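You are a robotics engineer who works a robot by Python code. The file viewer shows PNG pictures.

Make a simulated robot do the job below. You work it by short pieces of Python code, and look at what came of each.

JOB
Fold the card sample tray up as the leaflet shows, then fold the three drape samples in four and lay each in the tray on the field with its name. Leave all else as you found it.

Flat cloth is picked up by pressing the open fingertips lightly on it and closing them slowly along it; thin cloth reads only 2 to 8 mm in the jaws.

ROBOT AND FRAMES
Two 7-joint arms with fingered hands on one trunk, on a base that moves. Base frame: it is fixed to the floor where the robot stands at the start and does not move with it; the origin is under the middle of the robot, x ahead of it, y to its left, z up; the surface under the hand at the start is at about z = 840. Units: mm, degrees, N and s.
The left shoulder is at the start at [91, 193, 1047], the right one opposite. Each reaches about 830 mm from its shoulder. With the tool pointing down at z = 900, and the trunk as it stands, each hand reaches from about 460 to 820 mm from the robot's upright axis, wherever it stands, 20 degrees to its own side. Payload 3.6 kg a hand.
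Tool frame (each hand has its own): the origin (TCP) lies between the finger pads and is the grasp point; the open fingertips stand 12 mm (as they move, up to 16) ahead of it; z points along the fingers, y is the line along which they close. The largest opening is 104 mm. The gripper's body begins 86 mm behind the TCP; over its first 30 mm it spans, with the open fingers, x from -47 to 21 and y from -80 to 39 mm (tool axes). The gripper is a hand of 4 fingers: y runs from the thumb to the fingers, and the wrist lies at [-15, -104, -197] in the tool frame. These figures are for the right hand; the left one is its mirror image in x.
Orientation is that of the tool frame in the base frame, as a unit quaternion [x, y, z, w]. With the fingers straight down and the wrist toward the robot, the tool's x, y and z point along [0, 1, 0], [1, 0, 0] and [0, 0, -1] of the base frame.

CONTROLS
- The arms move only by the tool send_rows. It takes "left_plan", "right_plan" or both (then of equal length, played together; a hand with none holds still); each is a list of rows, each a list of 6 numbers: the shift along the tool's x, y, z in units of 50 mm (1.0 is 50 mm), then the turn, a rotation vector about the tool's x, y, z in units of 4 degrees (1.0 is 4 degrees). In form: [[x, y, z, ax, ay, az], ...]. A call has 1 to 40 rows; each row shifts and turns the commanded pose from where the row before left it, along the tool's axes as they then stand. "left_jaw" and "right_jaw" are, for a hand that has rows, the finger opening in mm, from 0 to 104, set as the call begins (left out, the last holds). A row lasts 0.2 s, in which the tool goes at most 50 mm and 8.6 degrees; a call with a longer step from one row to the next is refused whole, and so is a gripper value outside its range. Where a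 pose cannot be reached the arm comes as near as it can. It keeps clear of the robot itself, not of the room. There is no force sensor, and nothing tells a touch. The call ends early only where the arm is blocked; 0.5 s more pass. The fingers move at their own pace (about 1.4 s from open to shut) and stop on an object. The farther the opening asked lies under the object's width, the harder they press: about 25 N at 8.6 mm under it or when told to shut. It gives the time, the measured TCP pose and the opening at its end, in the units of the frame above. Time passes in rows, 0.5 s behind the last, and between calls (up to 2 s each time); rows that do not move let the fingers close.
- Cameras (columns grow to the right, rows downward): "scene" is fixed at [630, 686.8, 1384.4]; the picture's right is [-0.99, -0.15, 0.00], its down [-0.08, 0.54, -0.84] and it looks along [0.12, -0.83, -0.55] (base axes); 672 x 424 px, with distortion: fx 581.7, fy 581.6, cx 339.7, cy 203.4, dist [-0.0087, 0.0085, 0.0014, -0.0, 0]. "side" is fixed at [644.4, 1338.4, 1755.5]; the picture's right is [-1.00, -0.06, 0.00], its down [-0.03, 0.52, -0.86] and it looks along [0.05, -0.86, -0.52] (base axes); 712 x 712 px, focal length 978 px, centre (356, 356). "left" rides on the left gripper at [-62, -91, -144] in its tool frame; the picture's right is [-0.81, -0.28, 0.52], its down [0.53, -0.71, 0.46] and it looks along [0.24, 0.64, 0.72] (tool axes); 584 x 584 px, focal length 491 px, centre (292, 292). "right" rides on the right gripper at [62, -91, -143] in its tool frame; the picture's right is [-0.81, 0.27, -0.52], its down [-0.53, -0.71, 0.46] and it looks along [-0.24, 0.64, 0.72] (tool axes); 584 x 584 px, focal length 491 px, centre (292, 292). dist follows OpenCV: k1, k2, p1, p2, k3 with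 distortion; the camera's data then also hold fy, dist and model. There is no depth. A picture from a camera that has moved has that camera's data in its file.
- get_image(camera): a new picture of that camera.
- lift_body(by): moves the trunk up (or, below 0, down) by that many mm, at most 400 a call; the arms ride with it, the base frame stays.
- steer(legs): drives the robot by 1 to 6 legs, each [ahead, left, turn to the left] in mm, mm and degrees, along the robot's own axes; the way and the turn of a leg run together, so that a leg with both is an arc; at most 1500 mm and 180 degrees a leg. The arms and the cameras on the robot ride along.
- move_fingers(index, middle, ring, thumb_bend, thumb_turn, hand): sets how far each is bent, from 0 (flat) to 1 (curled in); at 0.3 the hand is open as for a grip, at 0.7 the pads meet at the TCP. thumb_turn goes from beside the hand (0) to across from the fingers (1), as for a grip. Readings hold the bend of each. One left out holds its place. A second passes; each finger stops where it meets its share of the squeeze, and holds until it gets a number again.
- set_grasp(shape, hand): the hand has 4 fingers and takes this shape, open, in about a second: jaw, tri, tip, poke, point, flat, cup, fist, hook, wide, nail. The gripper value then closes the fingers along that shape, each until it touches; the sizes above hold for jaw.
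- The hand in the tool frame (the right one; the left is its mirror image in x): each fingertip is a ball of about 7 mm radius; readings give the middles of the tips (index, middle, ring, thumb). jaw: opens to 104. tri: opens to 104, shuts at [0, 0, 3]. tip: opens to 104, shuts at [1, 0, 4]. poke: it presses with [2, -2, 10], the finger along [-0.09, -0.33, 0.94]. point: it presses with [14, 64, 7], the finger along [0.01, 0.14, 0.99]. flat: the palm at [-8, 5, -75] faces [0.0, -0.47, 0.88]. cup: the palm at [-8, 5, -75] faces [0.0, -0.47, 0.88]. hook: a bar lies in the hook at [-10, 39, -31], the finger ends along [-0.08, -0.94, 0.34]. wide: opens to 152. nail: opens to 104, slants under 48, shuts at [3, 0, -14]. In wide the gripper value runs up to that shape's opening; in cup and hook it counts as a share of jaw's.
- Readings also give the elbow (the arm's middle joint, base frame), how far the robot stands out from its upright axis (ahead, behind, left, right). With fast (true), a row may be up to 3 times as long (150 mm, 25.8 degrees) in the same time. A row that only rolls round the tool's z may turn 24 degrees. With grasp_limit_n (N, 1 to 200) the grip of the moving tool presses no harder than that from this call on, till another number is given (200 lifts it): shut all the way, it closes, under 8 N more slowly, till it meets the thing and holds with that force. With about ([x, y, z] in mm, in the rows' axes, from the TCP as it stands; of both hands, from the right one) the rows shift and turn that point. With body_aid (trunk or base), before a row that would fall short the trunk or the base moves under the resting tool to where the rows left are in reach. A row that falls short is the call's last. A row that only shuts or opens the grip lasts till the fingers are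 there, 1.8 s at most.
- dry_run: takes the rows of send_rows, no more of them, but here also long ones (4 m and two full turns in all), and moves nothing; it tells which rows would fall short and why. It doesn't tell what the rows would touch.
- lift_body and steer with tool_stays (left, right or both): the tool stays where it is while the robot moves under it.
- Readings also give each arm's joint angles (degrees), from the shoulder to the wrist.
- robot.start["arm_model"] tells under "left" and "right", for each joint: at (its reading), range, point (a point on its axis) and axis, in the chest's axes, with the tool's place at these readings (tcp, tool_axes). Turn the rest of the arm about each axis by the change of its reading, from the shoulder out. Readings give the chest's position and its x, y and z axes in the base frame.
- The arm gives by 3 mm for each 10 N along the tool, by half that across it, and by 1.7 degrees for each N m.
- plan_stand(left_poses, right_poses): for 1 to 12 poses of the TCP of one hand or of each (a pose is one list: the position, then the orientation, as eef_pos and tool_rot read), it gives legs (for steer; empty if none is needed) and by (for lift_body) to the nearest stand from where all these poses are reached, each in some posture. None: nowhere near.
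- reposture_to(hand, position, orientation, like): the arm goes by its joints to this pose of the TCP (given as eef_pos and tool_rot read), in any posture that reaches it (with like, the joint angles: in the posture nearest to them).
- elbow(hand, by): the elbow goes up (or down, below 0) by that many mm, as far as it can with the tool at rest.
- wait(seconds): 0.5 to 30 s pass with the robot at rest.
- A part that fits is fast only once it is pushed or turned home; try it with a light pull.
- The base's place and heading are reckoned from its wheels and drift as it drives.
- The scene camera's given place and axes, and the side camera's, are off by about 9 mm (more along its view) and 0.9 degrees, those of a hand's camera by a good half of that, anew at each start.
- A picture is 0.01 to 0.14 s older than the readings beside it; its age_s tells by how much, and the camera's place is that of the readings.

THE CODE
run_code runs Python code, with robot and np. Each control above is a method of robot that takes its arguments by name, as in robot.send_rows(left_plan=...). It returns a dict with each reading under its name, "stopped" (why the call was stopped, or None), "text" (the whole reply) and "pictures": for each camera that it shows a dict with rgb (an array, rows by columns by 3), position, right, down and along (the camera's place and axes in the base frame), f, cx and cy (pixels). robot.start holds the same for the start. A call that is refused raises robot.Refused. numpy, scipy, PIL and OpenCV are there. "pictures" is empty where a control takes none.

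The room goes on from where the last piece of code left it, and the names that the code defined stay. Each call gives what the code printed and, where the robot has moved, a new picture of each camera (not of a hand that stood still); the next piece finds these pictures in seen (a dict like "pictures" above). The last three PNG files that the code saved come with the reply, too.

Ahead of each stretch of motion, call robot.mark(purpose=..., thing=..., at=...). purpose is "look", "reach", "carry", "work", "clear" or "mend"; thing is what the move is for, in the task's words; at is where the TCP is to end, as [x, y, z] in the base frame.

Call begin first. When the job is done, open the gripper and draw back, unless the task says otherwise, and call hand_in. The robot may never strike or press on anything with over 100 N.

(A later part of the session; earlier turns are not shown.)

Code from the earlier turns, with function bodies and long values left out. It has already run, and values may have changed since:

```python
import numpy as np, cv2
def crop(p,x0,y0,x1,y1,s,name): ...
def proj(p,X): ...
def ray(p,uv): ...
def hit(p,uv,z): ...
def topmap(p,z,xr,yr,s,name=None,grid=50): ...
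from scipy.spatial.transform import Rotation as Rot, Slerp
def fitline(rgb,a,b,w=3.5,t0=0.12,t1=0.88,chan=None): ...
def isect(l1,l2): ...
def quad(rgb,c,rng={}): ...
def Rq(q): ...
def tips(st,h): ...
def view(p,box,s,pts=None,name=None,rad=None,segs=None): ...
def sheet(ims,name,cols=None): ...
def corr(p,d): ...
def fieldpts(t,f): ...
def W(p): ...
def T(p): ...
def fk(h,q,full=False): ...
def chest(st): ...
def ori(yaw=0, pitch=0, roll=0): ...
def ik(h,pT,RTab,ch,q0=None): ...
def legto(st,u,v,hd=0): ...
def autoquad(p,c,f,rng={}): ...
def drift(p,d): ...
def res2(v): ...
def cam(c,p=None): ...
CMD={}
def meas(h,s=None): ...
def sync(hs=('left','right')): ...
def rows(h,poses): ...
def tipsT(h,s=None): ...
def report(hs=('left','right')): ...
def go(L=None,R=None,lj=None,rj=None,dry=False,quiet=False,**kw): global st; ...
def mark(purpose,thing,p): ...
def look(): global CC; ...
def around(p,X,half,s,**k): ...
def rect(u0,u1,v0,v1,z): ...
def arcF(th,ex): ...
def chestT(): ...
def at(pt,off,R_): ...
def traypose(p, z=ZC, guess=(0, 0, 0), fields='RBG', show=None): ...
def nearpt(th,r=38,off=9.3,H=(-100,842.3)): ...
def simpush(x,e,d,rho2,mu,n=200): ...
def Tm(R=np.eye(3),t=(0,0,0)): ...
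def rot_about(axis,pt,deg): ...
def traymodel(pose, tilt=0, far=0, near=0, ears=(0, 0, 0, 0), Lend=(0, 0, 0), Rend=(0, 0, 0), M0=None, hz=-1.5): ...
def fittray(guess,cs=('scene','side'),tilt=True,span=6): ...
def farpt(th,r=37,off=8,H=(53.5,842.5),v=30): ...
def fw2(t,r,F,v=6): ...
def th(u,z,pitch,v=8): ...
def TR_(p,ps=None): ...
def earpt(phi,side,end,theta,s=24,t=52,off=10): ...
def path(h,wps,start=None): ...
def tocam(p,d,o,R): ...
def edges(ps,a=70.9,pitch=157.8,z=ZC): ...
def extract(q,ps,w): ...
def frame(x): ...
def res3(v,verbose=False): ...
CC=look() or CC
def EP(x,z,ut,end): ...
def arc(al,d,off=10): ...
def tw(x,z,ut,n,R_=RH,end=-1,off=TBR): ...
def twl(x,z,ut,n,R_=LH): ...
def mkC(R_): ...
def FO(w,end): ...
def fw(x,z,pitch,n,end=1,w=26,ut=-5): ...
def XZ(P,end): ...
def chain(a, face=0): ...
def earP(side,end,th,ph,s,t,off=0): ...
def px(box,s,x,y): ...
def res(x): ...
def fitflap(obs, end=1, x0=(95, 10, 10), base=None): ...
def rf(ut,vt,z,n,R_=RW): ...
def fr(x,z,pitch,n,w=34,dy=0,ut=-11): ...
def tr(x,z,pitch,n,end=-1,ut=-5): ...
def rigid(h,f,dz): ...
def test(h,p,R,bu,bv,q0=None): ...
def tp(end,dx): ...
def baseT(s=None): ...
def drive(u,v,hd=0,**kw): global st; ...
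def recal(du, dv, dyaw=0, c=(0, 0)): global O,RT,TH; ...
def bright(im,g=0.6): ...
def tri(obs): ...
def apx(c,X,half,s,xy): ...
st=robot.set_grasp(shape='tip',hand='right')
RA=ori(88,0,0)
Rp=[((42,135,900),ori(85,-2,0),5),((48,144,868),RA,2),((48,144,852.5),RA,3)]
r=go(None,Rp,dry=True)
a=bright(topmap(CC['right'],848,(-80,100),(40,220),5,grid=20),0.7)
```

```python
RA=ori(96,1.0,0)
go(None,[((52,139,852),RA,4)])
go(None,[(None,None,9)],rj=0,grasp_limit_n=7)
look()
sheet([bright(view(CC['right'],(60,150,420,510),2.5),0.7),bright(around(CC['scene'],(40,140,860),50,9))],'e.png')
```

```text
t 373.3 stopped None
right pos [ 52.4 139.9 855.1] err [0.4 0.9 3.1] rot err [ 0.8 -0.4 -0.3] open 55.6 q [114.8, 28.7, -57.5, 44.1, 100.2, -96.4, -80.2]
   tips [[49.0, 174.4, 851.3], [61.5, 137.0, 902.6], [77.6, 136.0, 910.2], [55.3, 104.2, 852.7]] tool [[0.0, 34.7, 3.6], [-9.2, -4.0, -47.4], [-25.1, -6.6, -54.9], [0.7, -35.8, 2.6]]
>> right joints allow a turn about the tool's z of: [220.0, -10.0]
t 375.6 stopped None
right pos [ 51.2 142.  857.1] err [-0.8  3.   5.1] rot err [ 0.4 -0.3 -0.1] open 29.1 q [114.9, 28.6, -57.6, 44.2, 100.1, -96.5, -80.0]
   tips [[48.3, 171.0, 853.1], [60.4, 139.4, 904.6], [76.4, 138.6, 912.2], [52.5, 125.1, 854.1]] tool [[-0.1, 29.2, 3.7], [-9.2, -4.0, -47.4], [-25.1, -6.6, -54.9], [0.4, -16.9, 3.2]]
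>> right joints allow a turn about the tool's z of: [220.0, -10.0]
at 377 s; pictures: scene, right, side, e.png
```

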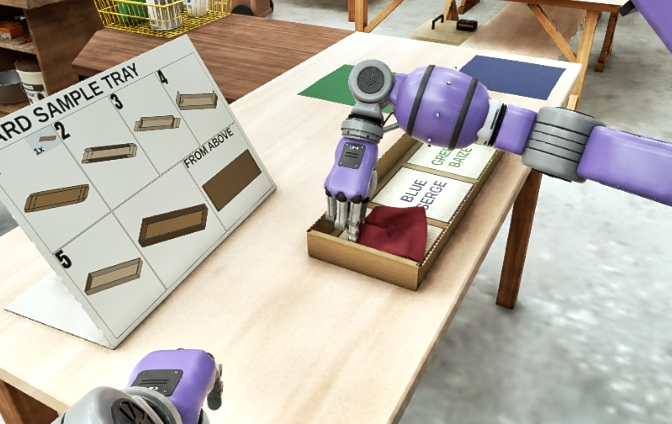

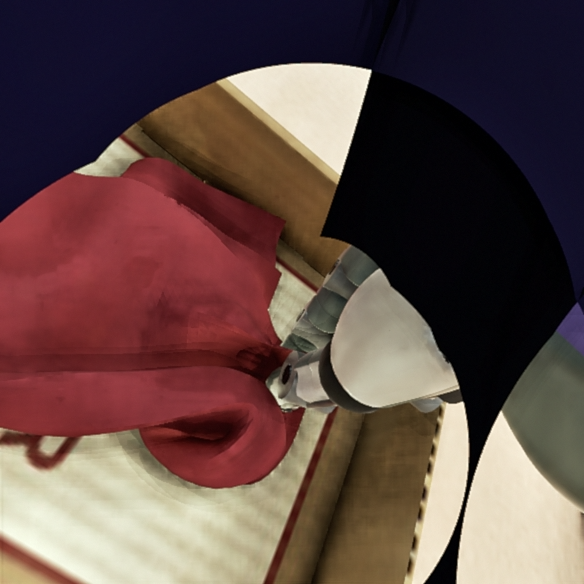

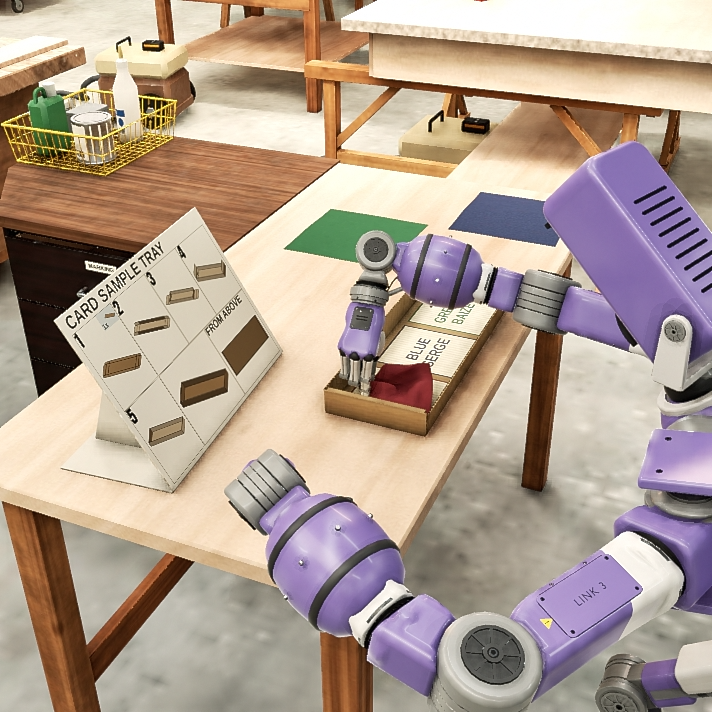

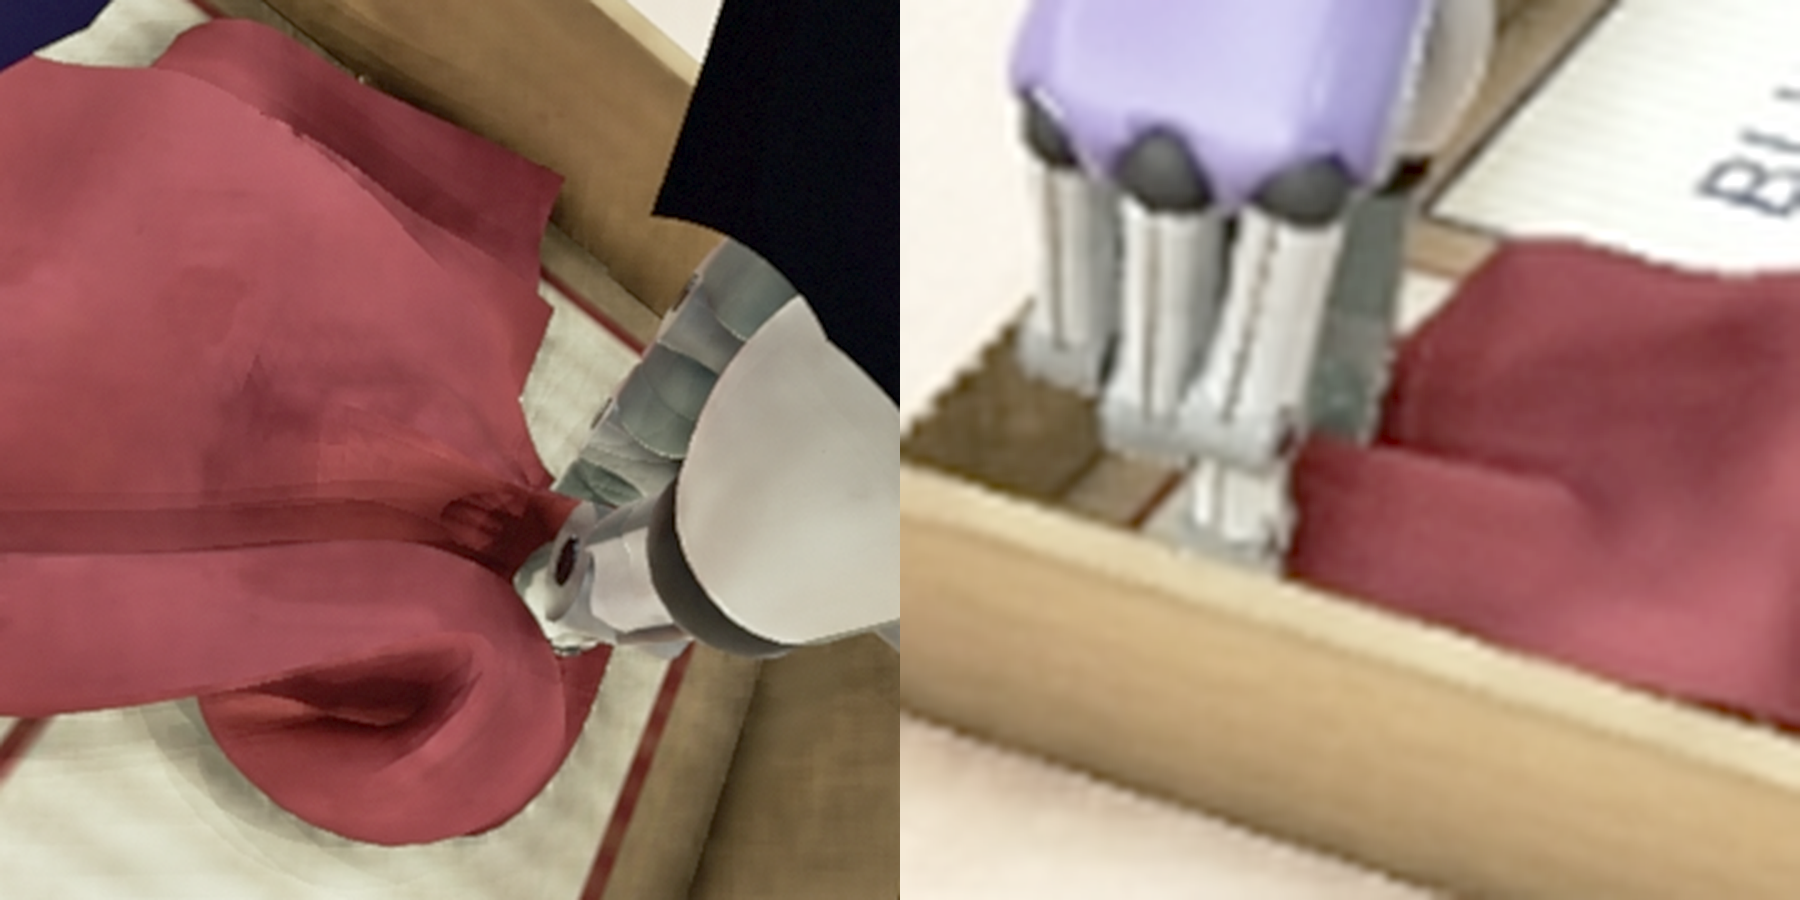

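```python
go(None,[((51,139,864),RA,2),((40,150,950),ori(80,-4,0),5)])
look()
sheet([bright(around(CC['side'],(20,140,900),70,6.4),0.7),bright(around(CC['scene'],(20,140,900),70,6.4),0.7)],'e.png')
```

```text
t 378.9 stopped None
right pos [ 39.6 150.3 951.3] err [-0.4  0.3  1.3] rot err [ 0.3 -0.2 -0.1] open 0.1 q [118.6, 36.7, -53.9, 61.1, 103.8, -91.8, -53.8]
   tips [[39.5, 161.0, 946.0], [47.1, 142.2, 1010.5], [62.3, 137.1, 1016.8], [38.7, 147.3, 947.1]] tool [[2.0, 10.1, 6.1], [-9.0, -2.1, -59.5], [-24.9, -4.0, -65.9], [0.4, -3.4, 4.0]]
>> right joints allow a turn about the tool's z of: [200.0, -30.0]
at 379 s; pictures: scene, right, side, e.png
```

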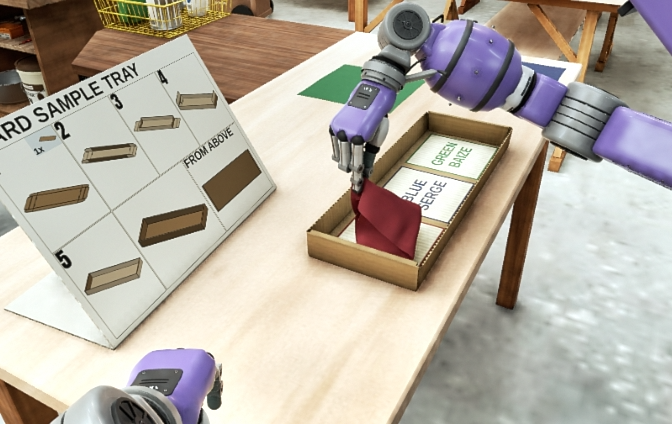

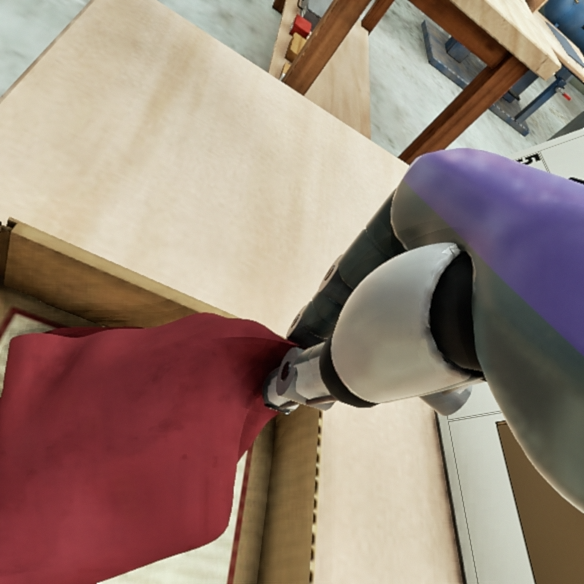

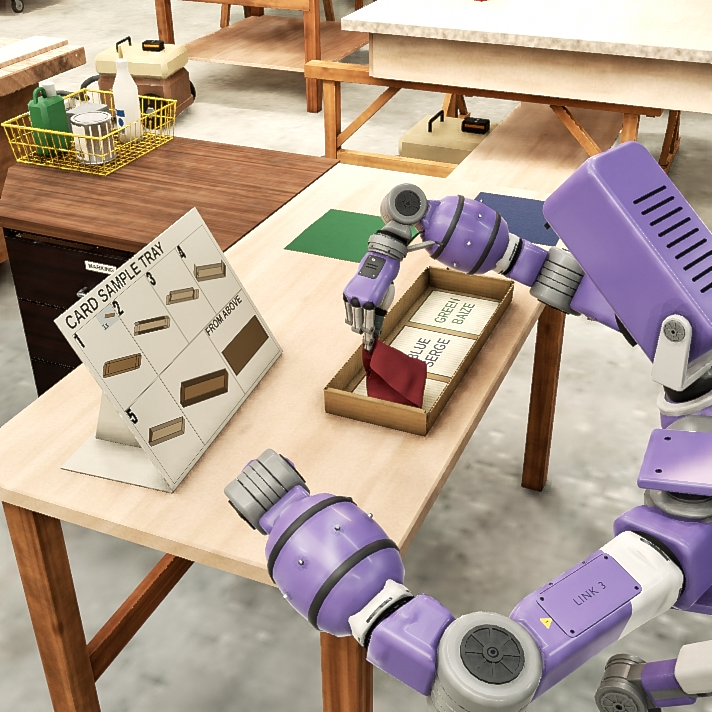

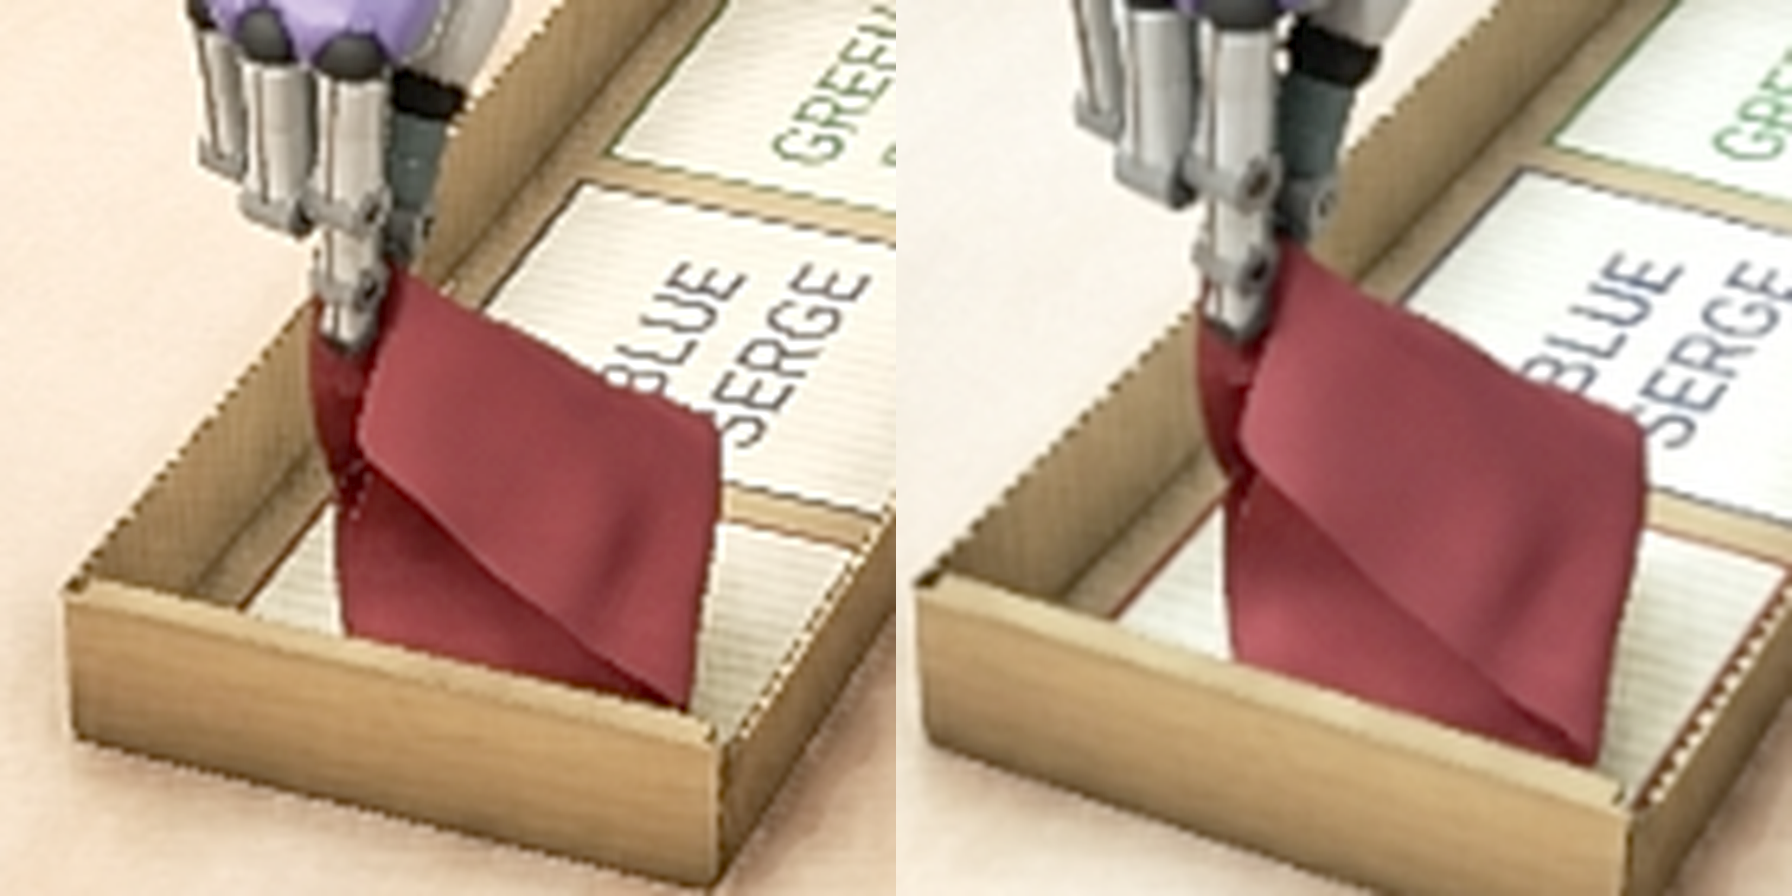

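```python
Rp=[((30,170,1060),ori(62,-10,0),4),((20,230,1150),ori(38,-20,0),4),((20,300,1165),ori(15,-25,0),5)]
r=go(None,Rp,dry=True)
if 'every row' in r['text']:
    mark('mend','red velour sample',Rp[-1][0])
    go(None,Rp)
    look()
    c0=(20,300,1020)
    sheet([bright(around(CC['side'],c0,130,3.4),0.7),bright(around(CC['scene'],c0,150,3),0.7),bright(view(CC['left'],(0,0,584,584),1.5),0.7),bright(view(CC['right'],(0,0,584,584),1.5),0.7)],'e.png',2)
```

```text
right rows 13 max step [32.   6.5]
every row is in reach
right fingertips at the last pose, as now bent (base frame): [[756.0, 126.0, 1165.0], [717.0, 119.0, 1219.0], [710.0, 103.0, 1224.0], [742.0, 127.0, 1161.0]]
t 382.4 stopped None
right pos [  15.9  300.4 1167. ] err [-4.1  0.4  2. ] rot err [-0.1 -0.6 -0.2] open 0.1 q [143.2, 30.4, -64.1, 98.7, 60.6, -83.8, 50.5]
   tips [[26.7, 305.4, 1165.8], [-8.5, 284.9, 1219.8], [-8.8, 268.4, 1224.8], [14.5, 300.5, 1161.9]] tool [[2.0, 10.1, 6.1], [-9.0, -2.1, -59.5], [-24.9, -4.0, -65.9], [0.4, -3.4, 4.0]]
>> right joints allow a turn about the tool's z of: [100.0, -110.0]
at 386 s; pictures: scene, right, side, e.png
```

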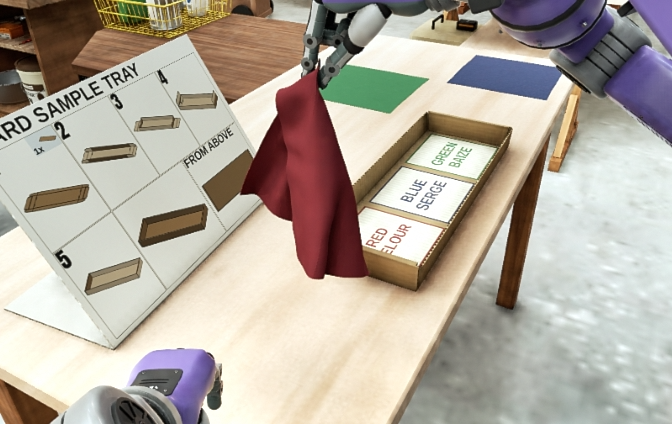

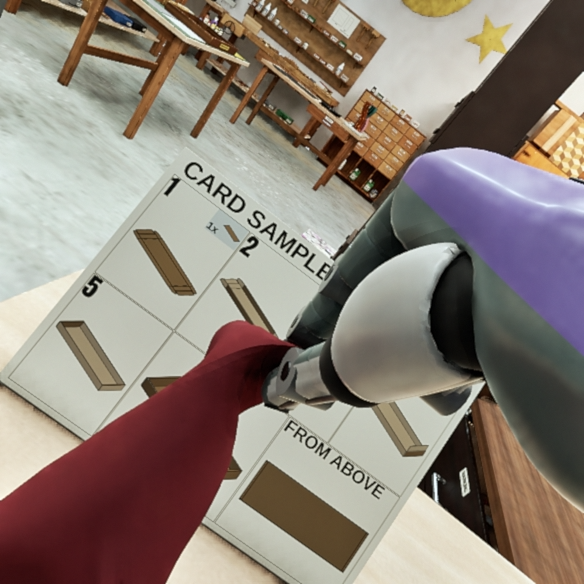

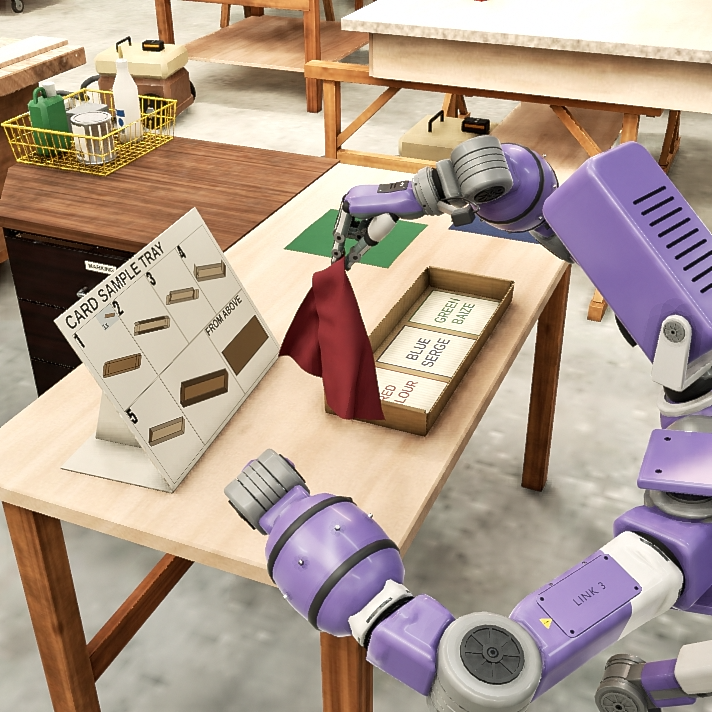

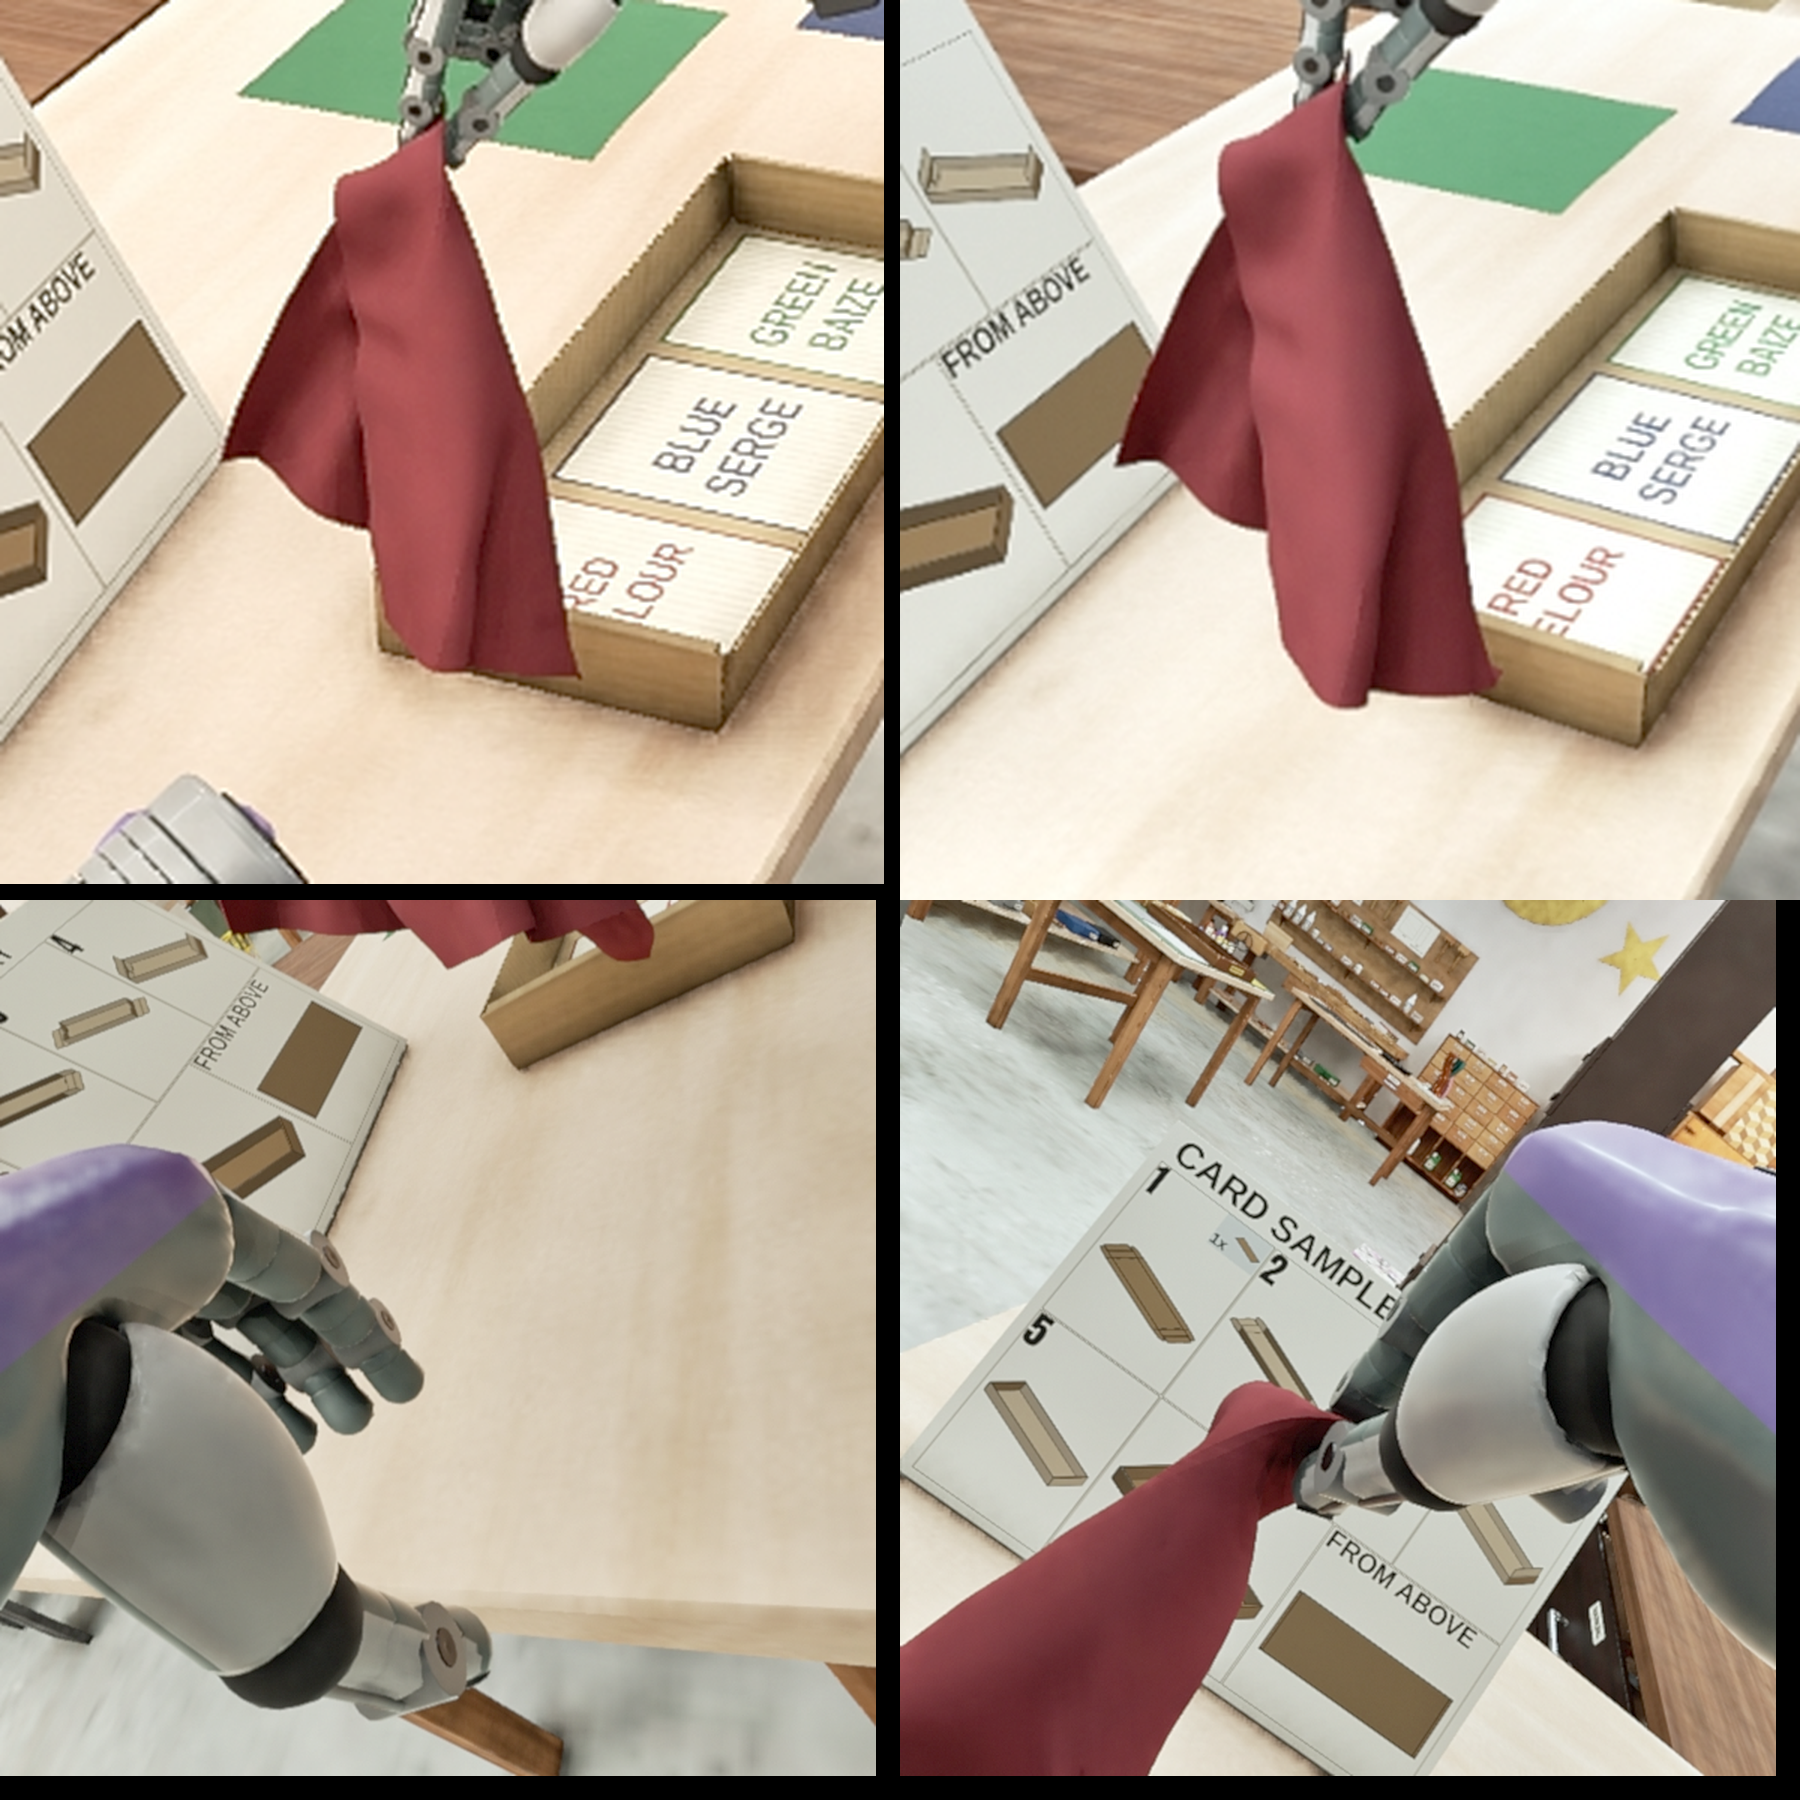

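```python
look()
c0=(20,300,1020)
sheet([bright(around(CC['side'],c0,100,4.5),0.7),bright(around(CC['scene'],c0,125,3.6),0.7),bright(view(CC['left'],(130,0,460,80),5.4),0.7)],'e.png',2)
print(tri([('side',apx('side',c0,130,3.4,(223,458))),('scene',apx('scene',c0,150,3,(1115-900,464))),('left',(156,22))]))
print(tri([('side',apx('side',c0,130,3.4,(581,678))),('scene',apx('scene',c0,150,3,(1501-900,675)))]))
print(tri([('side',apx('side',c0,130,3.4,(450,670))),('scene',apx('scene',c0,150,3,(1345-900,708))),('left',(298,45))]))
print(tri([('side',apx('side',c0,130,3.4,(337,195))),('scene',apx('scene',c0,150,3,(1219-900,165)))]))
```

```text
(array([ 104.2,  344.2, 1016.1]), [1.3, 1.4, 3.1])
(array([  1.7, 189.3, 833.9]), [1.2, 1.3])
(array([-16.2, 391.7, 971.2]), [4.2, 9.5, 32.6])
(array([  52.7,  329.8, 1145.5]), [0.3, 0.3])
at 386 s; pictures: none, as the robot has not moved
```

```python
sheet([bright(around(CC['side'],c0,100,4.5),0.7),bright(around(CC['scene'],c0,125,3.6),0.7)],'e.png',2)
sheet([bright(view(CC['left'],(130,0,460,80),5.4),0.7)],'g.png')
print(CC['left']['position'].round(0))
for uv in[(156,22),(298,45),(350,28),(423,40)]:
    p=CC['left']; d=ray(p,np.array(uv,float)); d/=np.linalg.norm(d)
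    print(uv,[(p['position']+d*t).round(0).tolist() for t in(300,350,400,450)])
```

```text
[-136.  647. 1043.]
(156, 22) [[51.0, 414.0, 1022.0], [82.0, 375.0, 1018.0], [113.0, 336.0, 1015.0], [145.0, 297.0, 1011.0]]
(298, 45) [[2.0, 392.0, 969.0], [25.0, 349.0, 957.0], [48.0, 306.0, 944.0], [71.0, 264.0, 932.0]]
(350, 28) [[-23.0, 382.0, 960.0], [-5.0, 338.0, 946.0], [14.0, 293.0, 932.0], [33.0, 249.0, 918.0]]
(423, 40) [[-54.0, 380.0, 935.0], [-40.0, 335.0, 917.0], [-26.0, 291.0, 899.0], [-12.0, 246.0, 881.0]]
at 386 s; pictures: e.png, g.png
```

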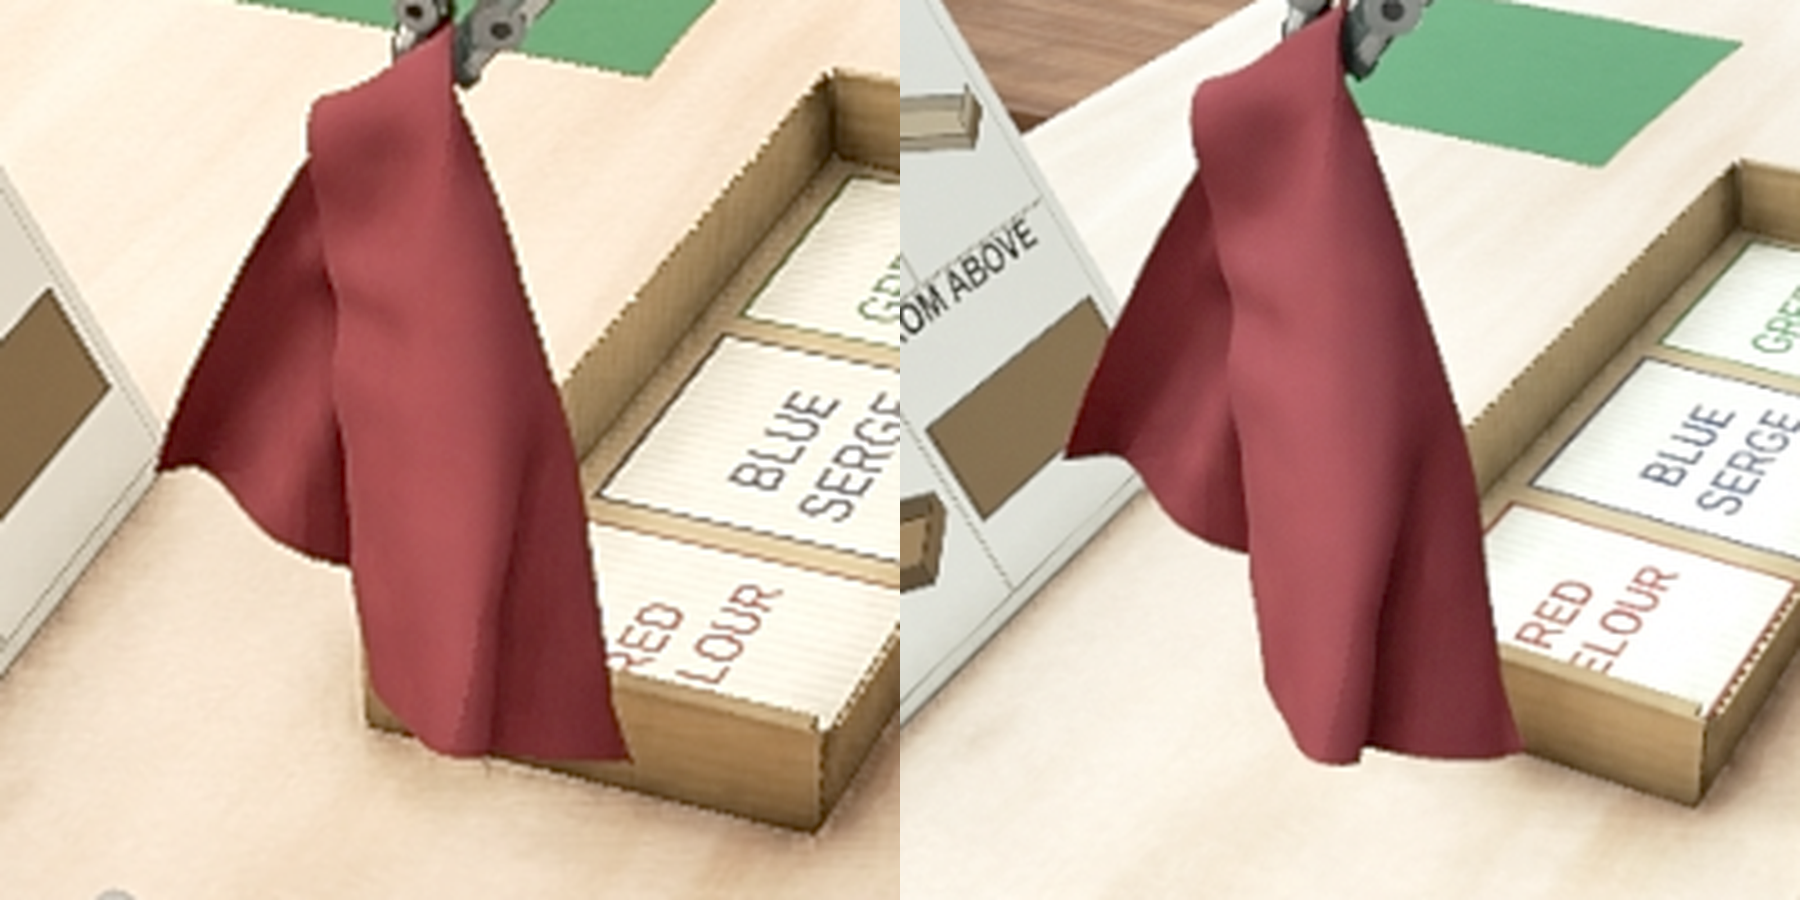

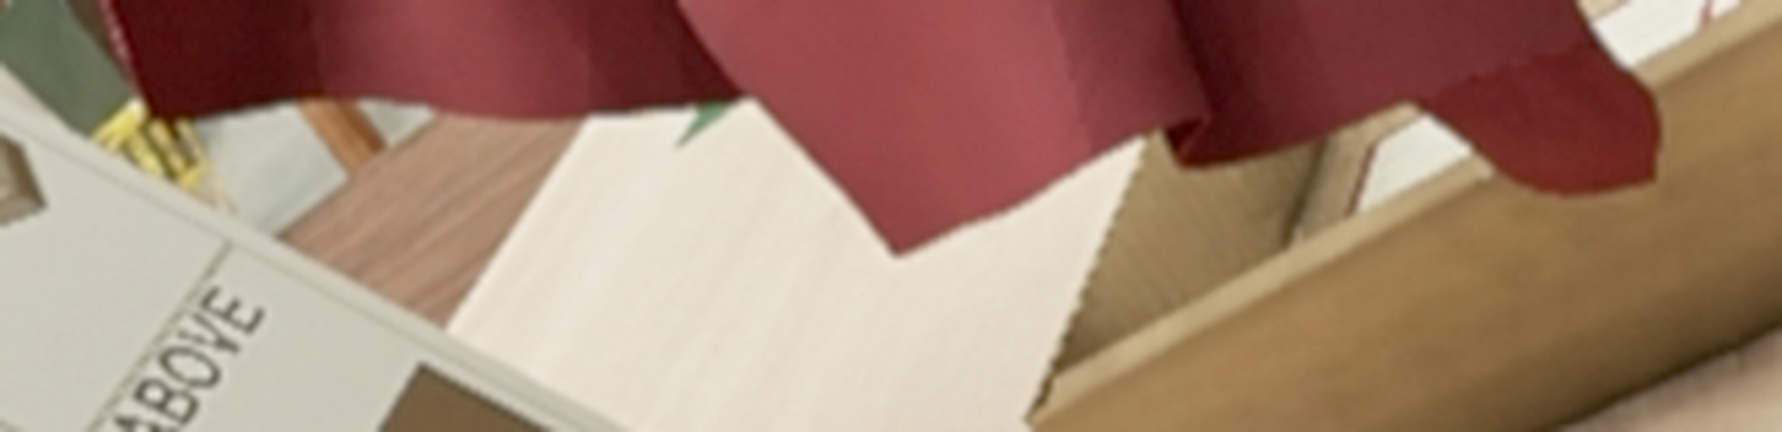

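```python
S=lambda x,y:('side',apx('side',c0,100,4.5,(x,y))); Sc=lambda x,y:('scene',apx('scene',c0,125,3.6,(x-900,y))); Lc=lambda x,y:('left',np.array([130+x/5.4-.5,y/5.4-.5]))
print('B',tri([S(374,690),Sc(1266,682),Lc(898,258)]))
print('flute',tri([S(492,755),Sc(1360,763),Lc(1205,118)]))
print('tip2',tri([S(632,763),Sc(1524,751),Lc(1590,38)]))
print('D',tri([S(157,471),Sc(1064,458),Lc(150,118)]))
print('edgeAB',tri([S(352,575),Sc(1250,570),Lc(750,98)]))
for u,v,z,yaw,pitch,roll in[(20,345,960,0,0,60),(20,345,960,0,0,-60),(20,345,960,0,-15,-80),(20,345,960,-20,0,-60)]:
    R_=ori(yaw,pitch,roll); b=baseT()[0]
    q,e,m=ik('left',(u,v,z),R_,chestT(),np.array(st['left_joint angles'])); print((yaw,pitch,roll),'z axis',R_[:,2].round(2),q.round(0),round(e,1),round(m))
```

```text
B (array([ 27. , 348.9, 956.3]), [0.2, 0.4, 0.8])
flute (array([-23.7, 373.6, 960. ]), [1.0, 0.6, 1.6])
tip2 (array([-44.8, 307.1, 923.4]), [1.6, 2.5, 7.4])
D (array([ 106.9,  341.1, 1015.5]), [0.5, 0.2, 1.4])
edgeAB (array([ 51.5, 314.9, 973. ]), [1.1, 1.2, 0.8])
(0, 0, 60) z axis [ 0.    0.87 -0.5 ] [ 143.  -11. -110.   65.   58. -111.   45.] 0.0 4
(0, 0, -60) z axis [ 0.   -0.87 -0.5 ] [ 95.  41. -49. 106.  68. -48.  76.] 0.0 38
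(0, -15, -80) z axis [ 0.04 -0.98 -0.17] [ 75.  37. -37. 104.  83. -23.  45.] 0.0 40
(-20, 0, -60) z axis [-0.3  -0.81 -0.5 ] [ 99.  36. -47.  87. 100. -55.  36.] 0.0 57
at 386 s; pictures: none, as the robot has not moved
```

```python
st=robot.set_grasp(shape='tip',hand='left')
pinch=np.array([20,302,1163.])
Rz=Rot.from_euler('z',72,degrees=True).as_matrix()
pR,RR0=CMD['right']; pRm=meas('right')[0]
shift=np.array([0,10,30.])
pR2=pinch+Rz@(pRm-pinch)+shift+[2,0,-2]; RR2=Rz@RR0
Bp=pinch+Rz@(np.array([27,349,956.])-pinch)+shift; Dp=pinch+Rz@(np.array([107,341,1015.5])-pinch)+shift
RLg=ori(-40,0,-97); print('B',Bp.round(),'D',Dp.round(),'z',RLg[:,2].round(2),'wrist',(Bp+RLg@[15,-104,-197]).round())
pre=Bp+[0,0,8]-RLg[:,2]*110
Lp=[((10,540,960),ori(-52,-6,-40),6),(pre,RLg,9)]
Rp=[(pR2,RR2,13),(None,None,2)]
print(pre.round(),(pre+RLg@[15,-104,-197]).round())
r=go(Lp,Rp,dry=True)
for p,R_ in((pre,RLg),(Bp,RLg)):
    q,e,m=ik('left',p,R_,chestT(),np.array(st['left_joint angles'])); print(q.round(),round(e,1),round(m))
```

```text
B [-23. 333. 986.] D [  10.  407. 1046.] z [-0.64 -0.76  0.12] wrist [ 22. 548. 947.]
[ 48. 417. 981.] [ 92. 632. 942.]
left rows 15 max step [16.9  6.7]
right rows 15 max step [3.3 5.5]
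every row is in reach
left fingertips at the last pose, as now bent (base frame): [[833.0, 173.0, 981.0], [847.0, 248.0, 965.0], [850.0, 254.0, 948.0], [777.0, 273.0, 979.0]]
right fingertips at the last pose, as now bent (base frame): [[752.0, 143.0, 1195.0], [747.0, 104.0, 1249.0], [760.0, 93.0, 1254.0], [747.0, 131.0, 1191.0]]
[ 108.   11.  -10.   16.  108. -101.    3.] 0.1 14
[ 83.  15. -19.  70. 117. -78.  26.] 0.0 37
at 387 s; pictures: scene, left, side
```

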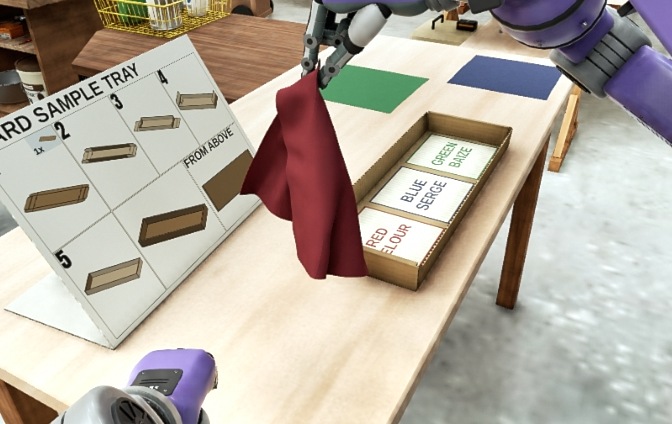

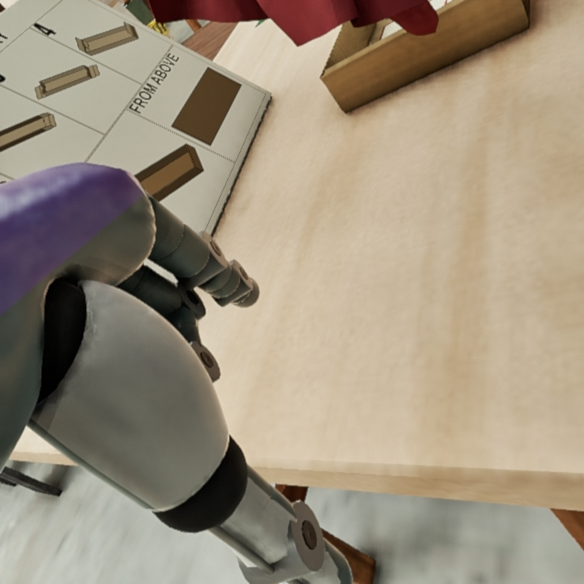

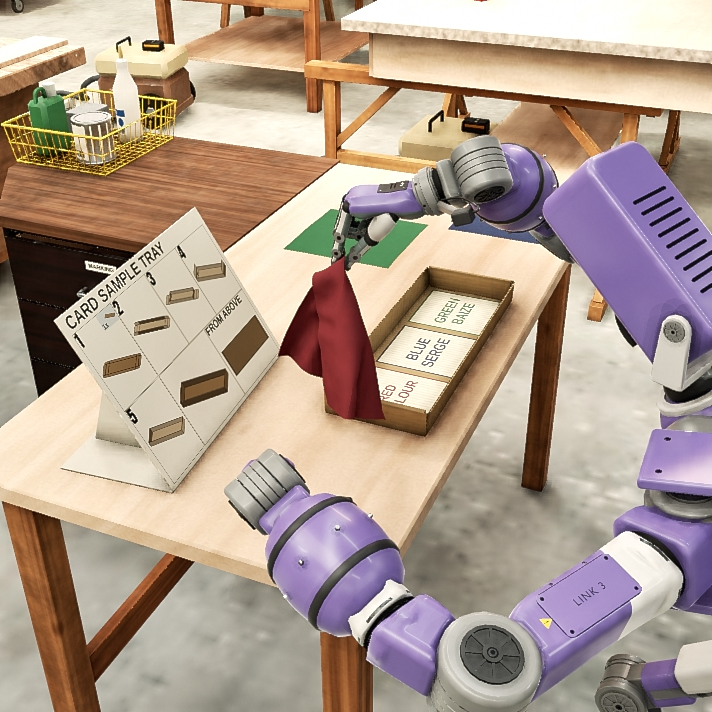

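```python
Rz=Rot.from_euler('z',78,degrees=True).as_matrix(); shift=np.array([-25,10,30.])
pR2=pinch+Rz@(pRm-pinch)+shift+[2,0,-2]; RR2=Rz@RR0
Bp=pinch+Rz@(np.array([27,349,956.])-pinch)+shift; Dp=pinch+Rz@(np.array([107,341,1015.5])-pinch)+shift
RLg=ori(-36,0,-97); pre=Bp+[0,0,8]-RLg[:,2]*100
print(Bp.round(),Dp.round(),pre.round())
Lp=[((0,540,955),ori(-50,-6,-40),6),(pre,RLg,10)]
Rp=[(pR2,RR2,13),(None,None,3)]
r=go(Lp,Rp,dry=True)
if 'every row' in r['text']:
    mark('mend','red velour sample',Bp)
    go(Lp,Rp,lj=40)
    look()
```

```text
[-50. 329. 986.] [ -25.  405. 1046.] [  9. 409. 982.]
left rows 16 max step [15.6  6.7]
right rows 16 max step [4. 6.]
every row is in reach
left fingertips at the last pose, as now bent (base frame): [[797.0, 181.0, 982.0], [806.0, 256.0, 966.0], [809.0, 262.0, 949.0], [735.0, 276.0, 980.0]]
right fingertips at the last pose, as now bent (base frame): [[727.0, 152.0, 1195.0], [727.0, 112.0, 1249.0], [741.0, 103.0, 1255.0], [724.0, 139.0, 1191.0]]
t 390.8 stopped None
left pos [  7.7 405.4 980.1] err [-1.2 -3.5 -1.7] rot err [ 0.  -0.3  0.1] open 40.5 q [91.1, 29.9, -37.9, 60.9, 140.8, -74.7, 13.1]
   tips [[27.6, 386.7, 980.4], [31.7, 444.7, 965.9], [33.0, 451.3, 948.8], [-16.5, 419.4, 980.1]] tool [[0.2, 27.1, 3.5], [8.7, -3.7, -47.3], [24.9, -6.5, -55.4], [0.2, -27.8, 2.8]]
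right pos [  -4.7  308.9 1195.8] err [-2.7  1.2  0.6] rot err [ 0.2 -0.3 -0.3] open 0.1 q [140.2, 14.4, -42.3, 40.1, 114.6, -98.3, -46.2]
   tips [[-6.8, 319.3, 1194.3], [5.3, 282.1, 1248.8], [21.3, 278.5, 1253.9], [-4.7, 306.7, 1190.3]] tool [[1.6, 8.9, 5.8], [-9.0, -2.1, -59.5], [-24.9, -4.0, -65.9], [0.2, -4.3, 4.0]]
>> left joints allow a turn about the tool's z of: [50.0, -80.0]
>> right joints allow a turn about the tool's z of: [150.0, -10.0]
at 391 s; pictures: scene, right, left, side
```

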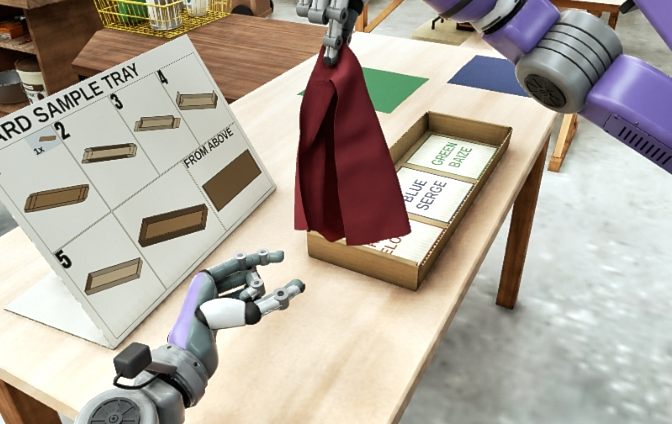

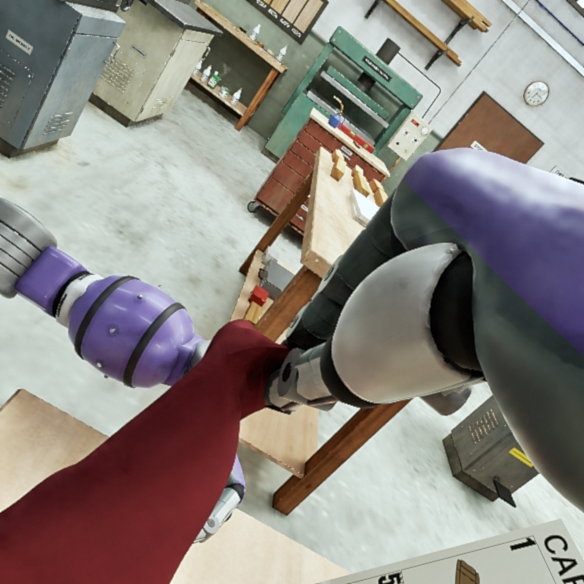

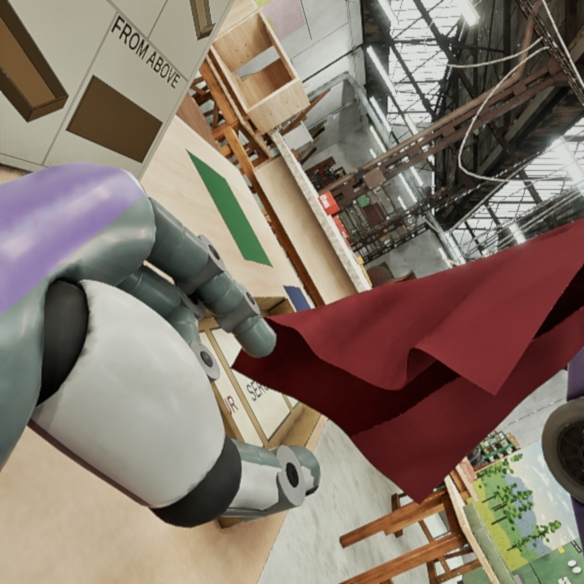

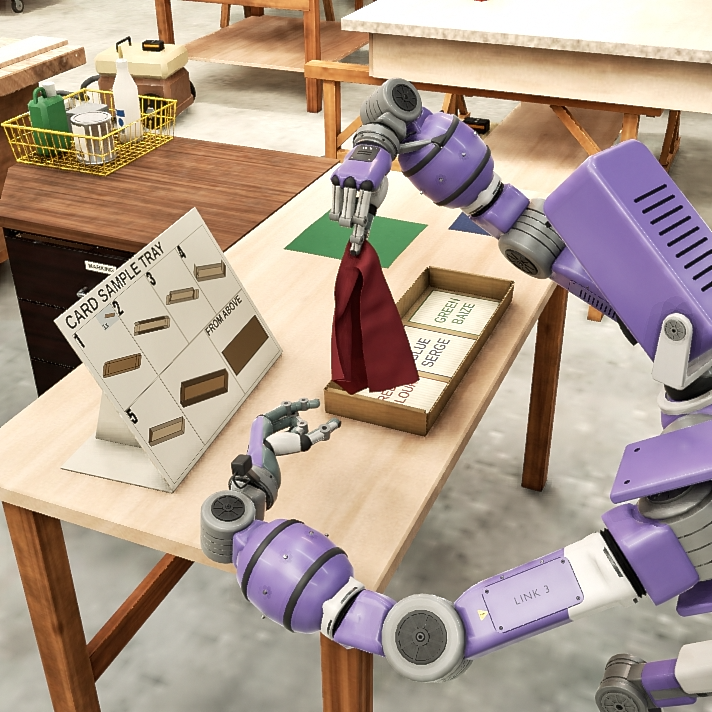

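```python
look()
c0=np.array([-30,320,1030.])
sheet([bright(around(CC['side'],c0,75,6),0.55),bright(around(CC['scene'],c0,100,4.5),0.55)],'e.png',2)
sheet([bright(view(CC['left'],(204,200,584,530),3.4,pts=[Bp,Dp]),0.55)],'g.png')
print([proj(CC[c],np.array([Bp,Dp])).round() for c in('side','scene','left')])
```

```text
[array([[381., 391.],
       [343., 379.]]), array([[362., 244.],
       [306., 230.]]), array([[367., 461.],
       [484., 394.]])]
at 391 s; pictures: e.png, g.png
```

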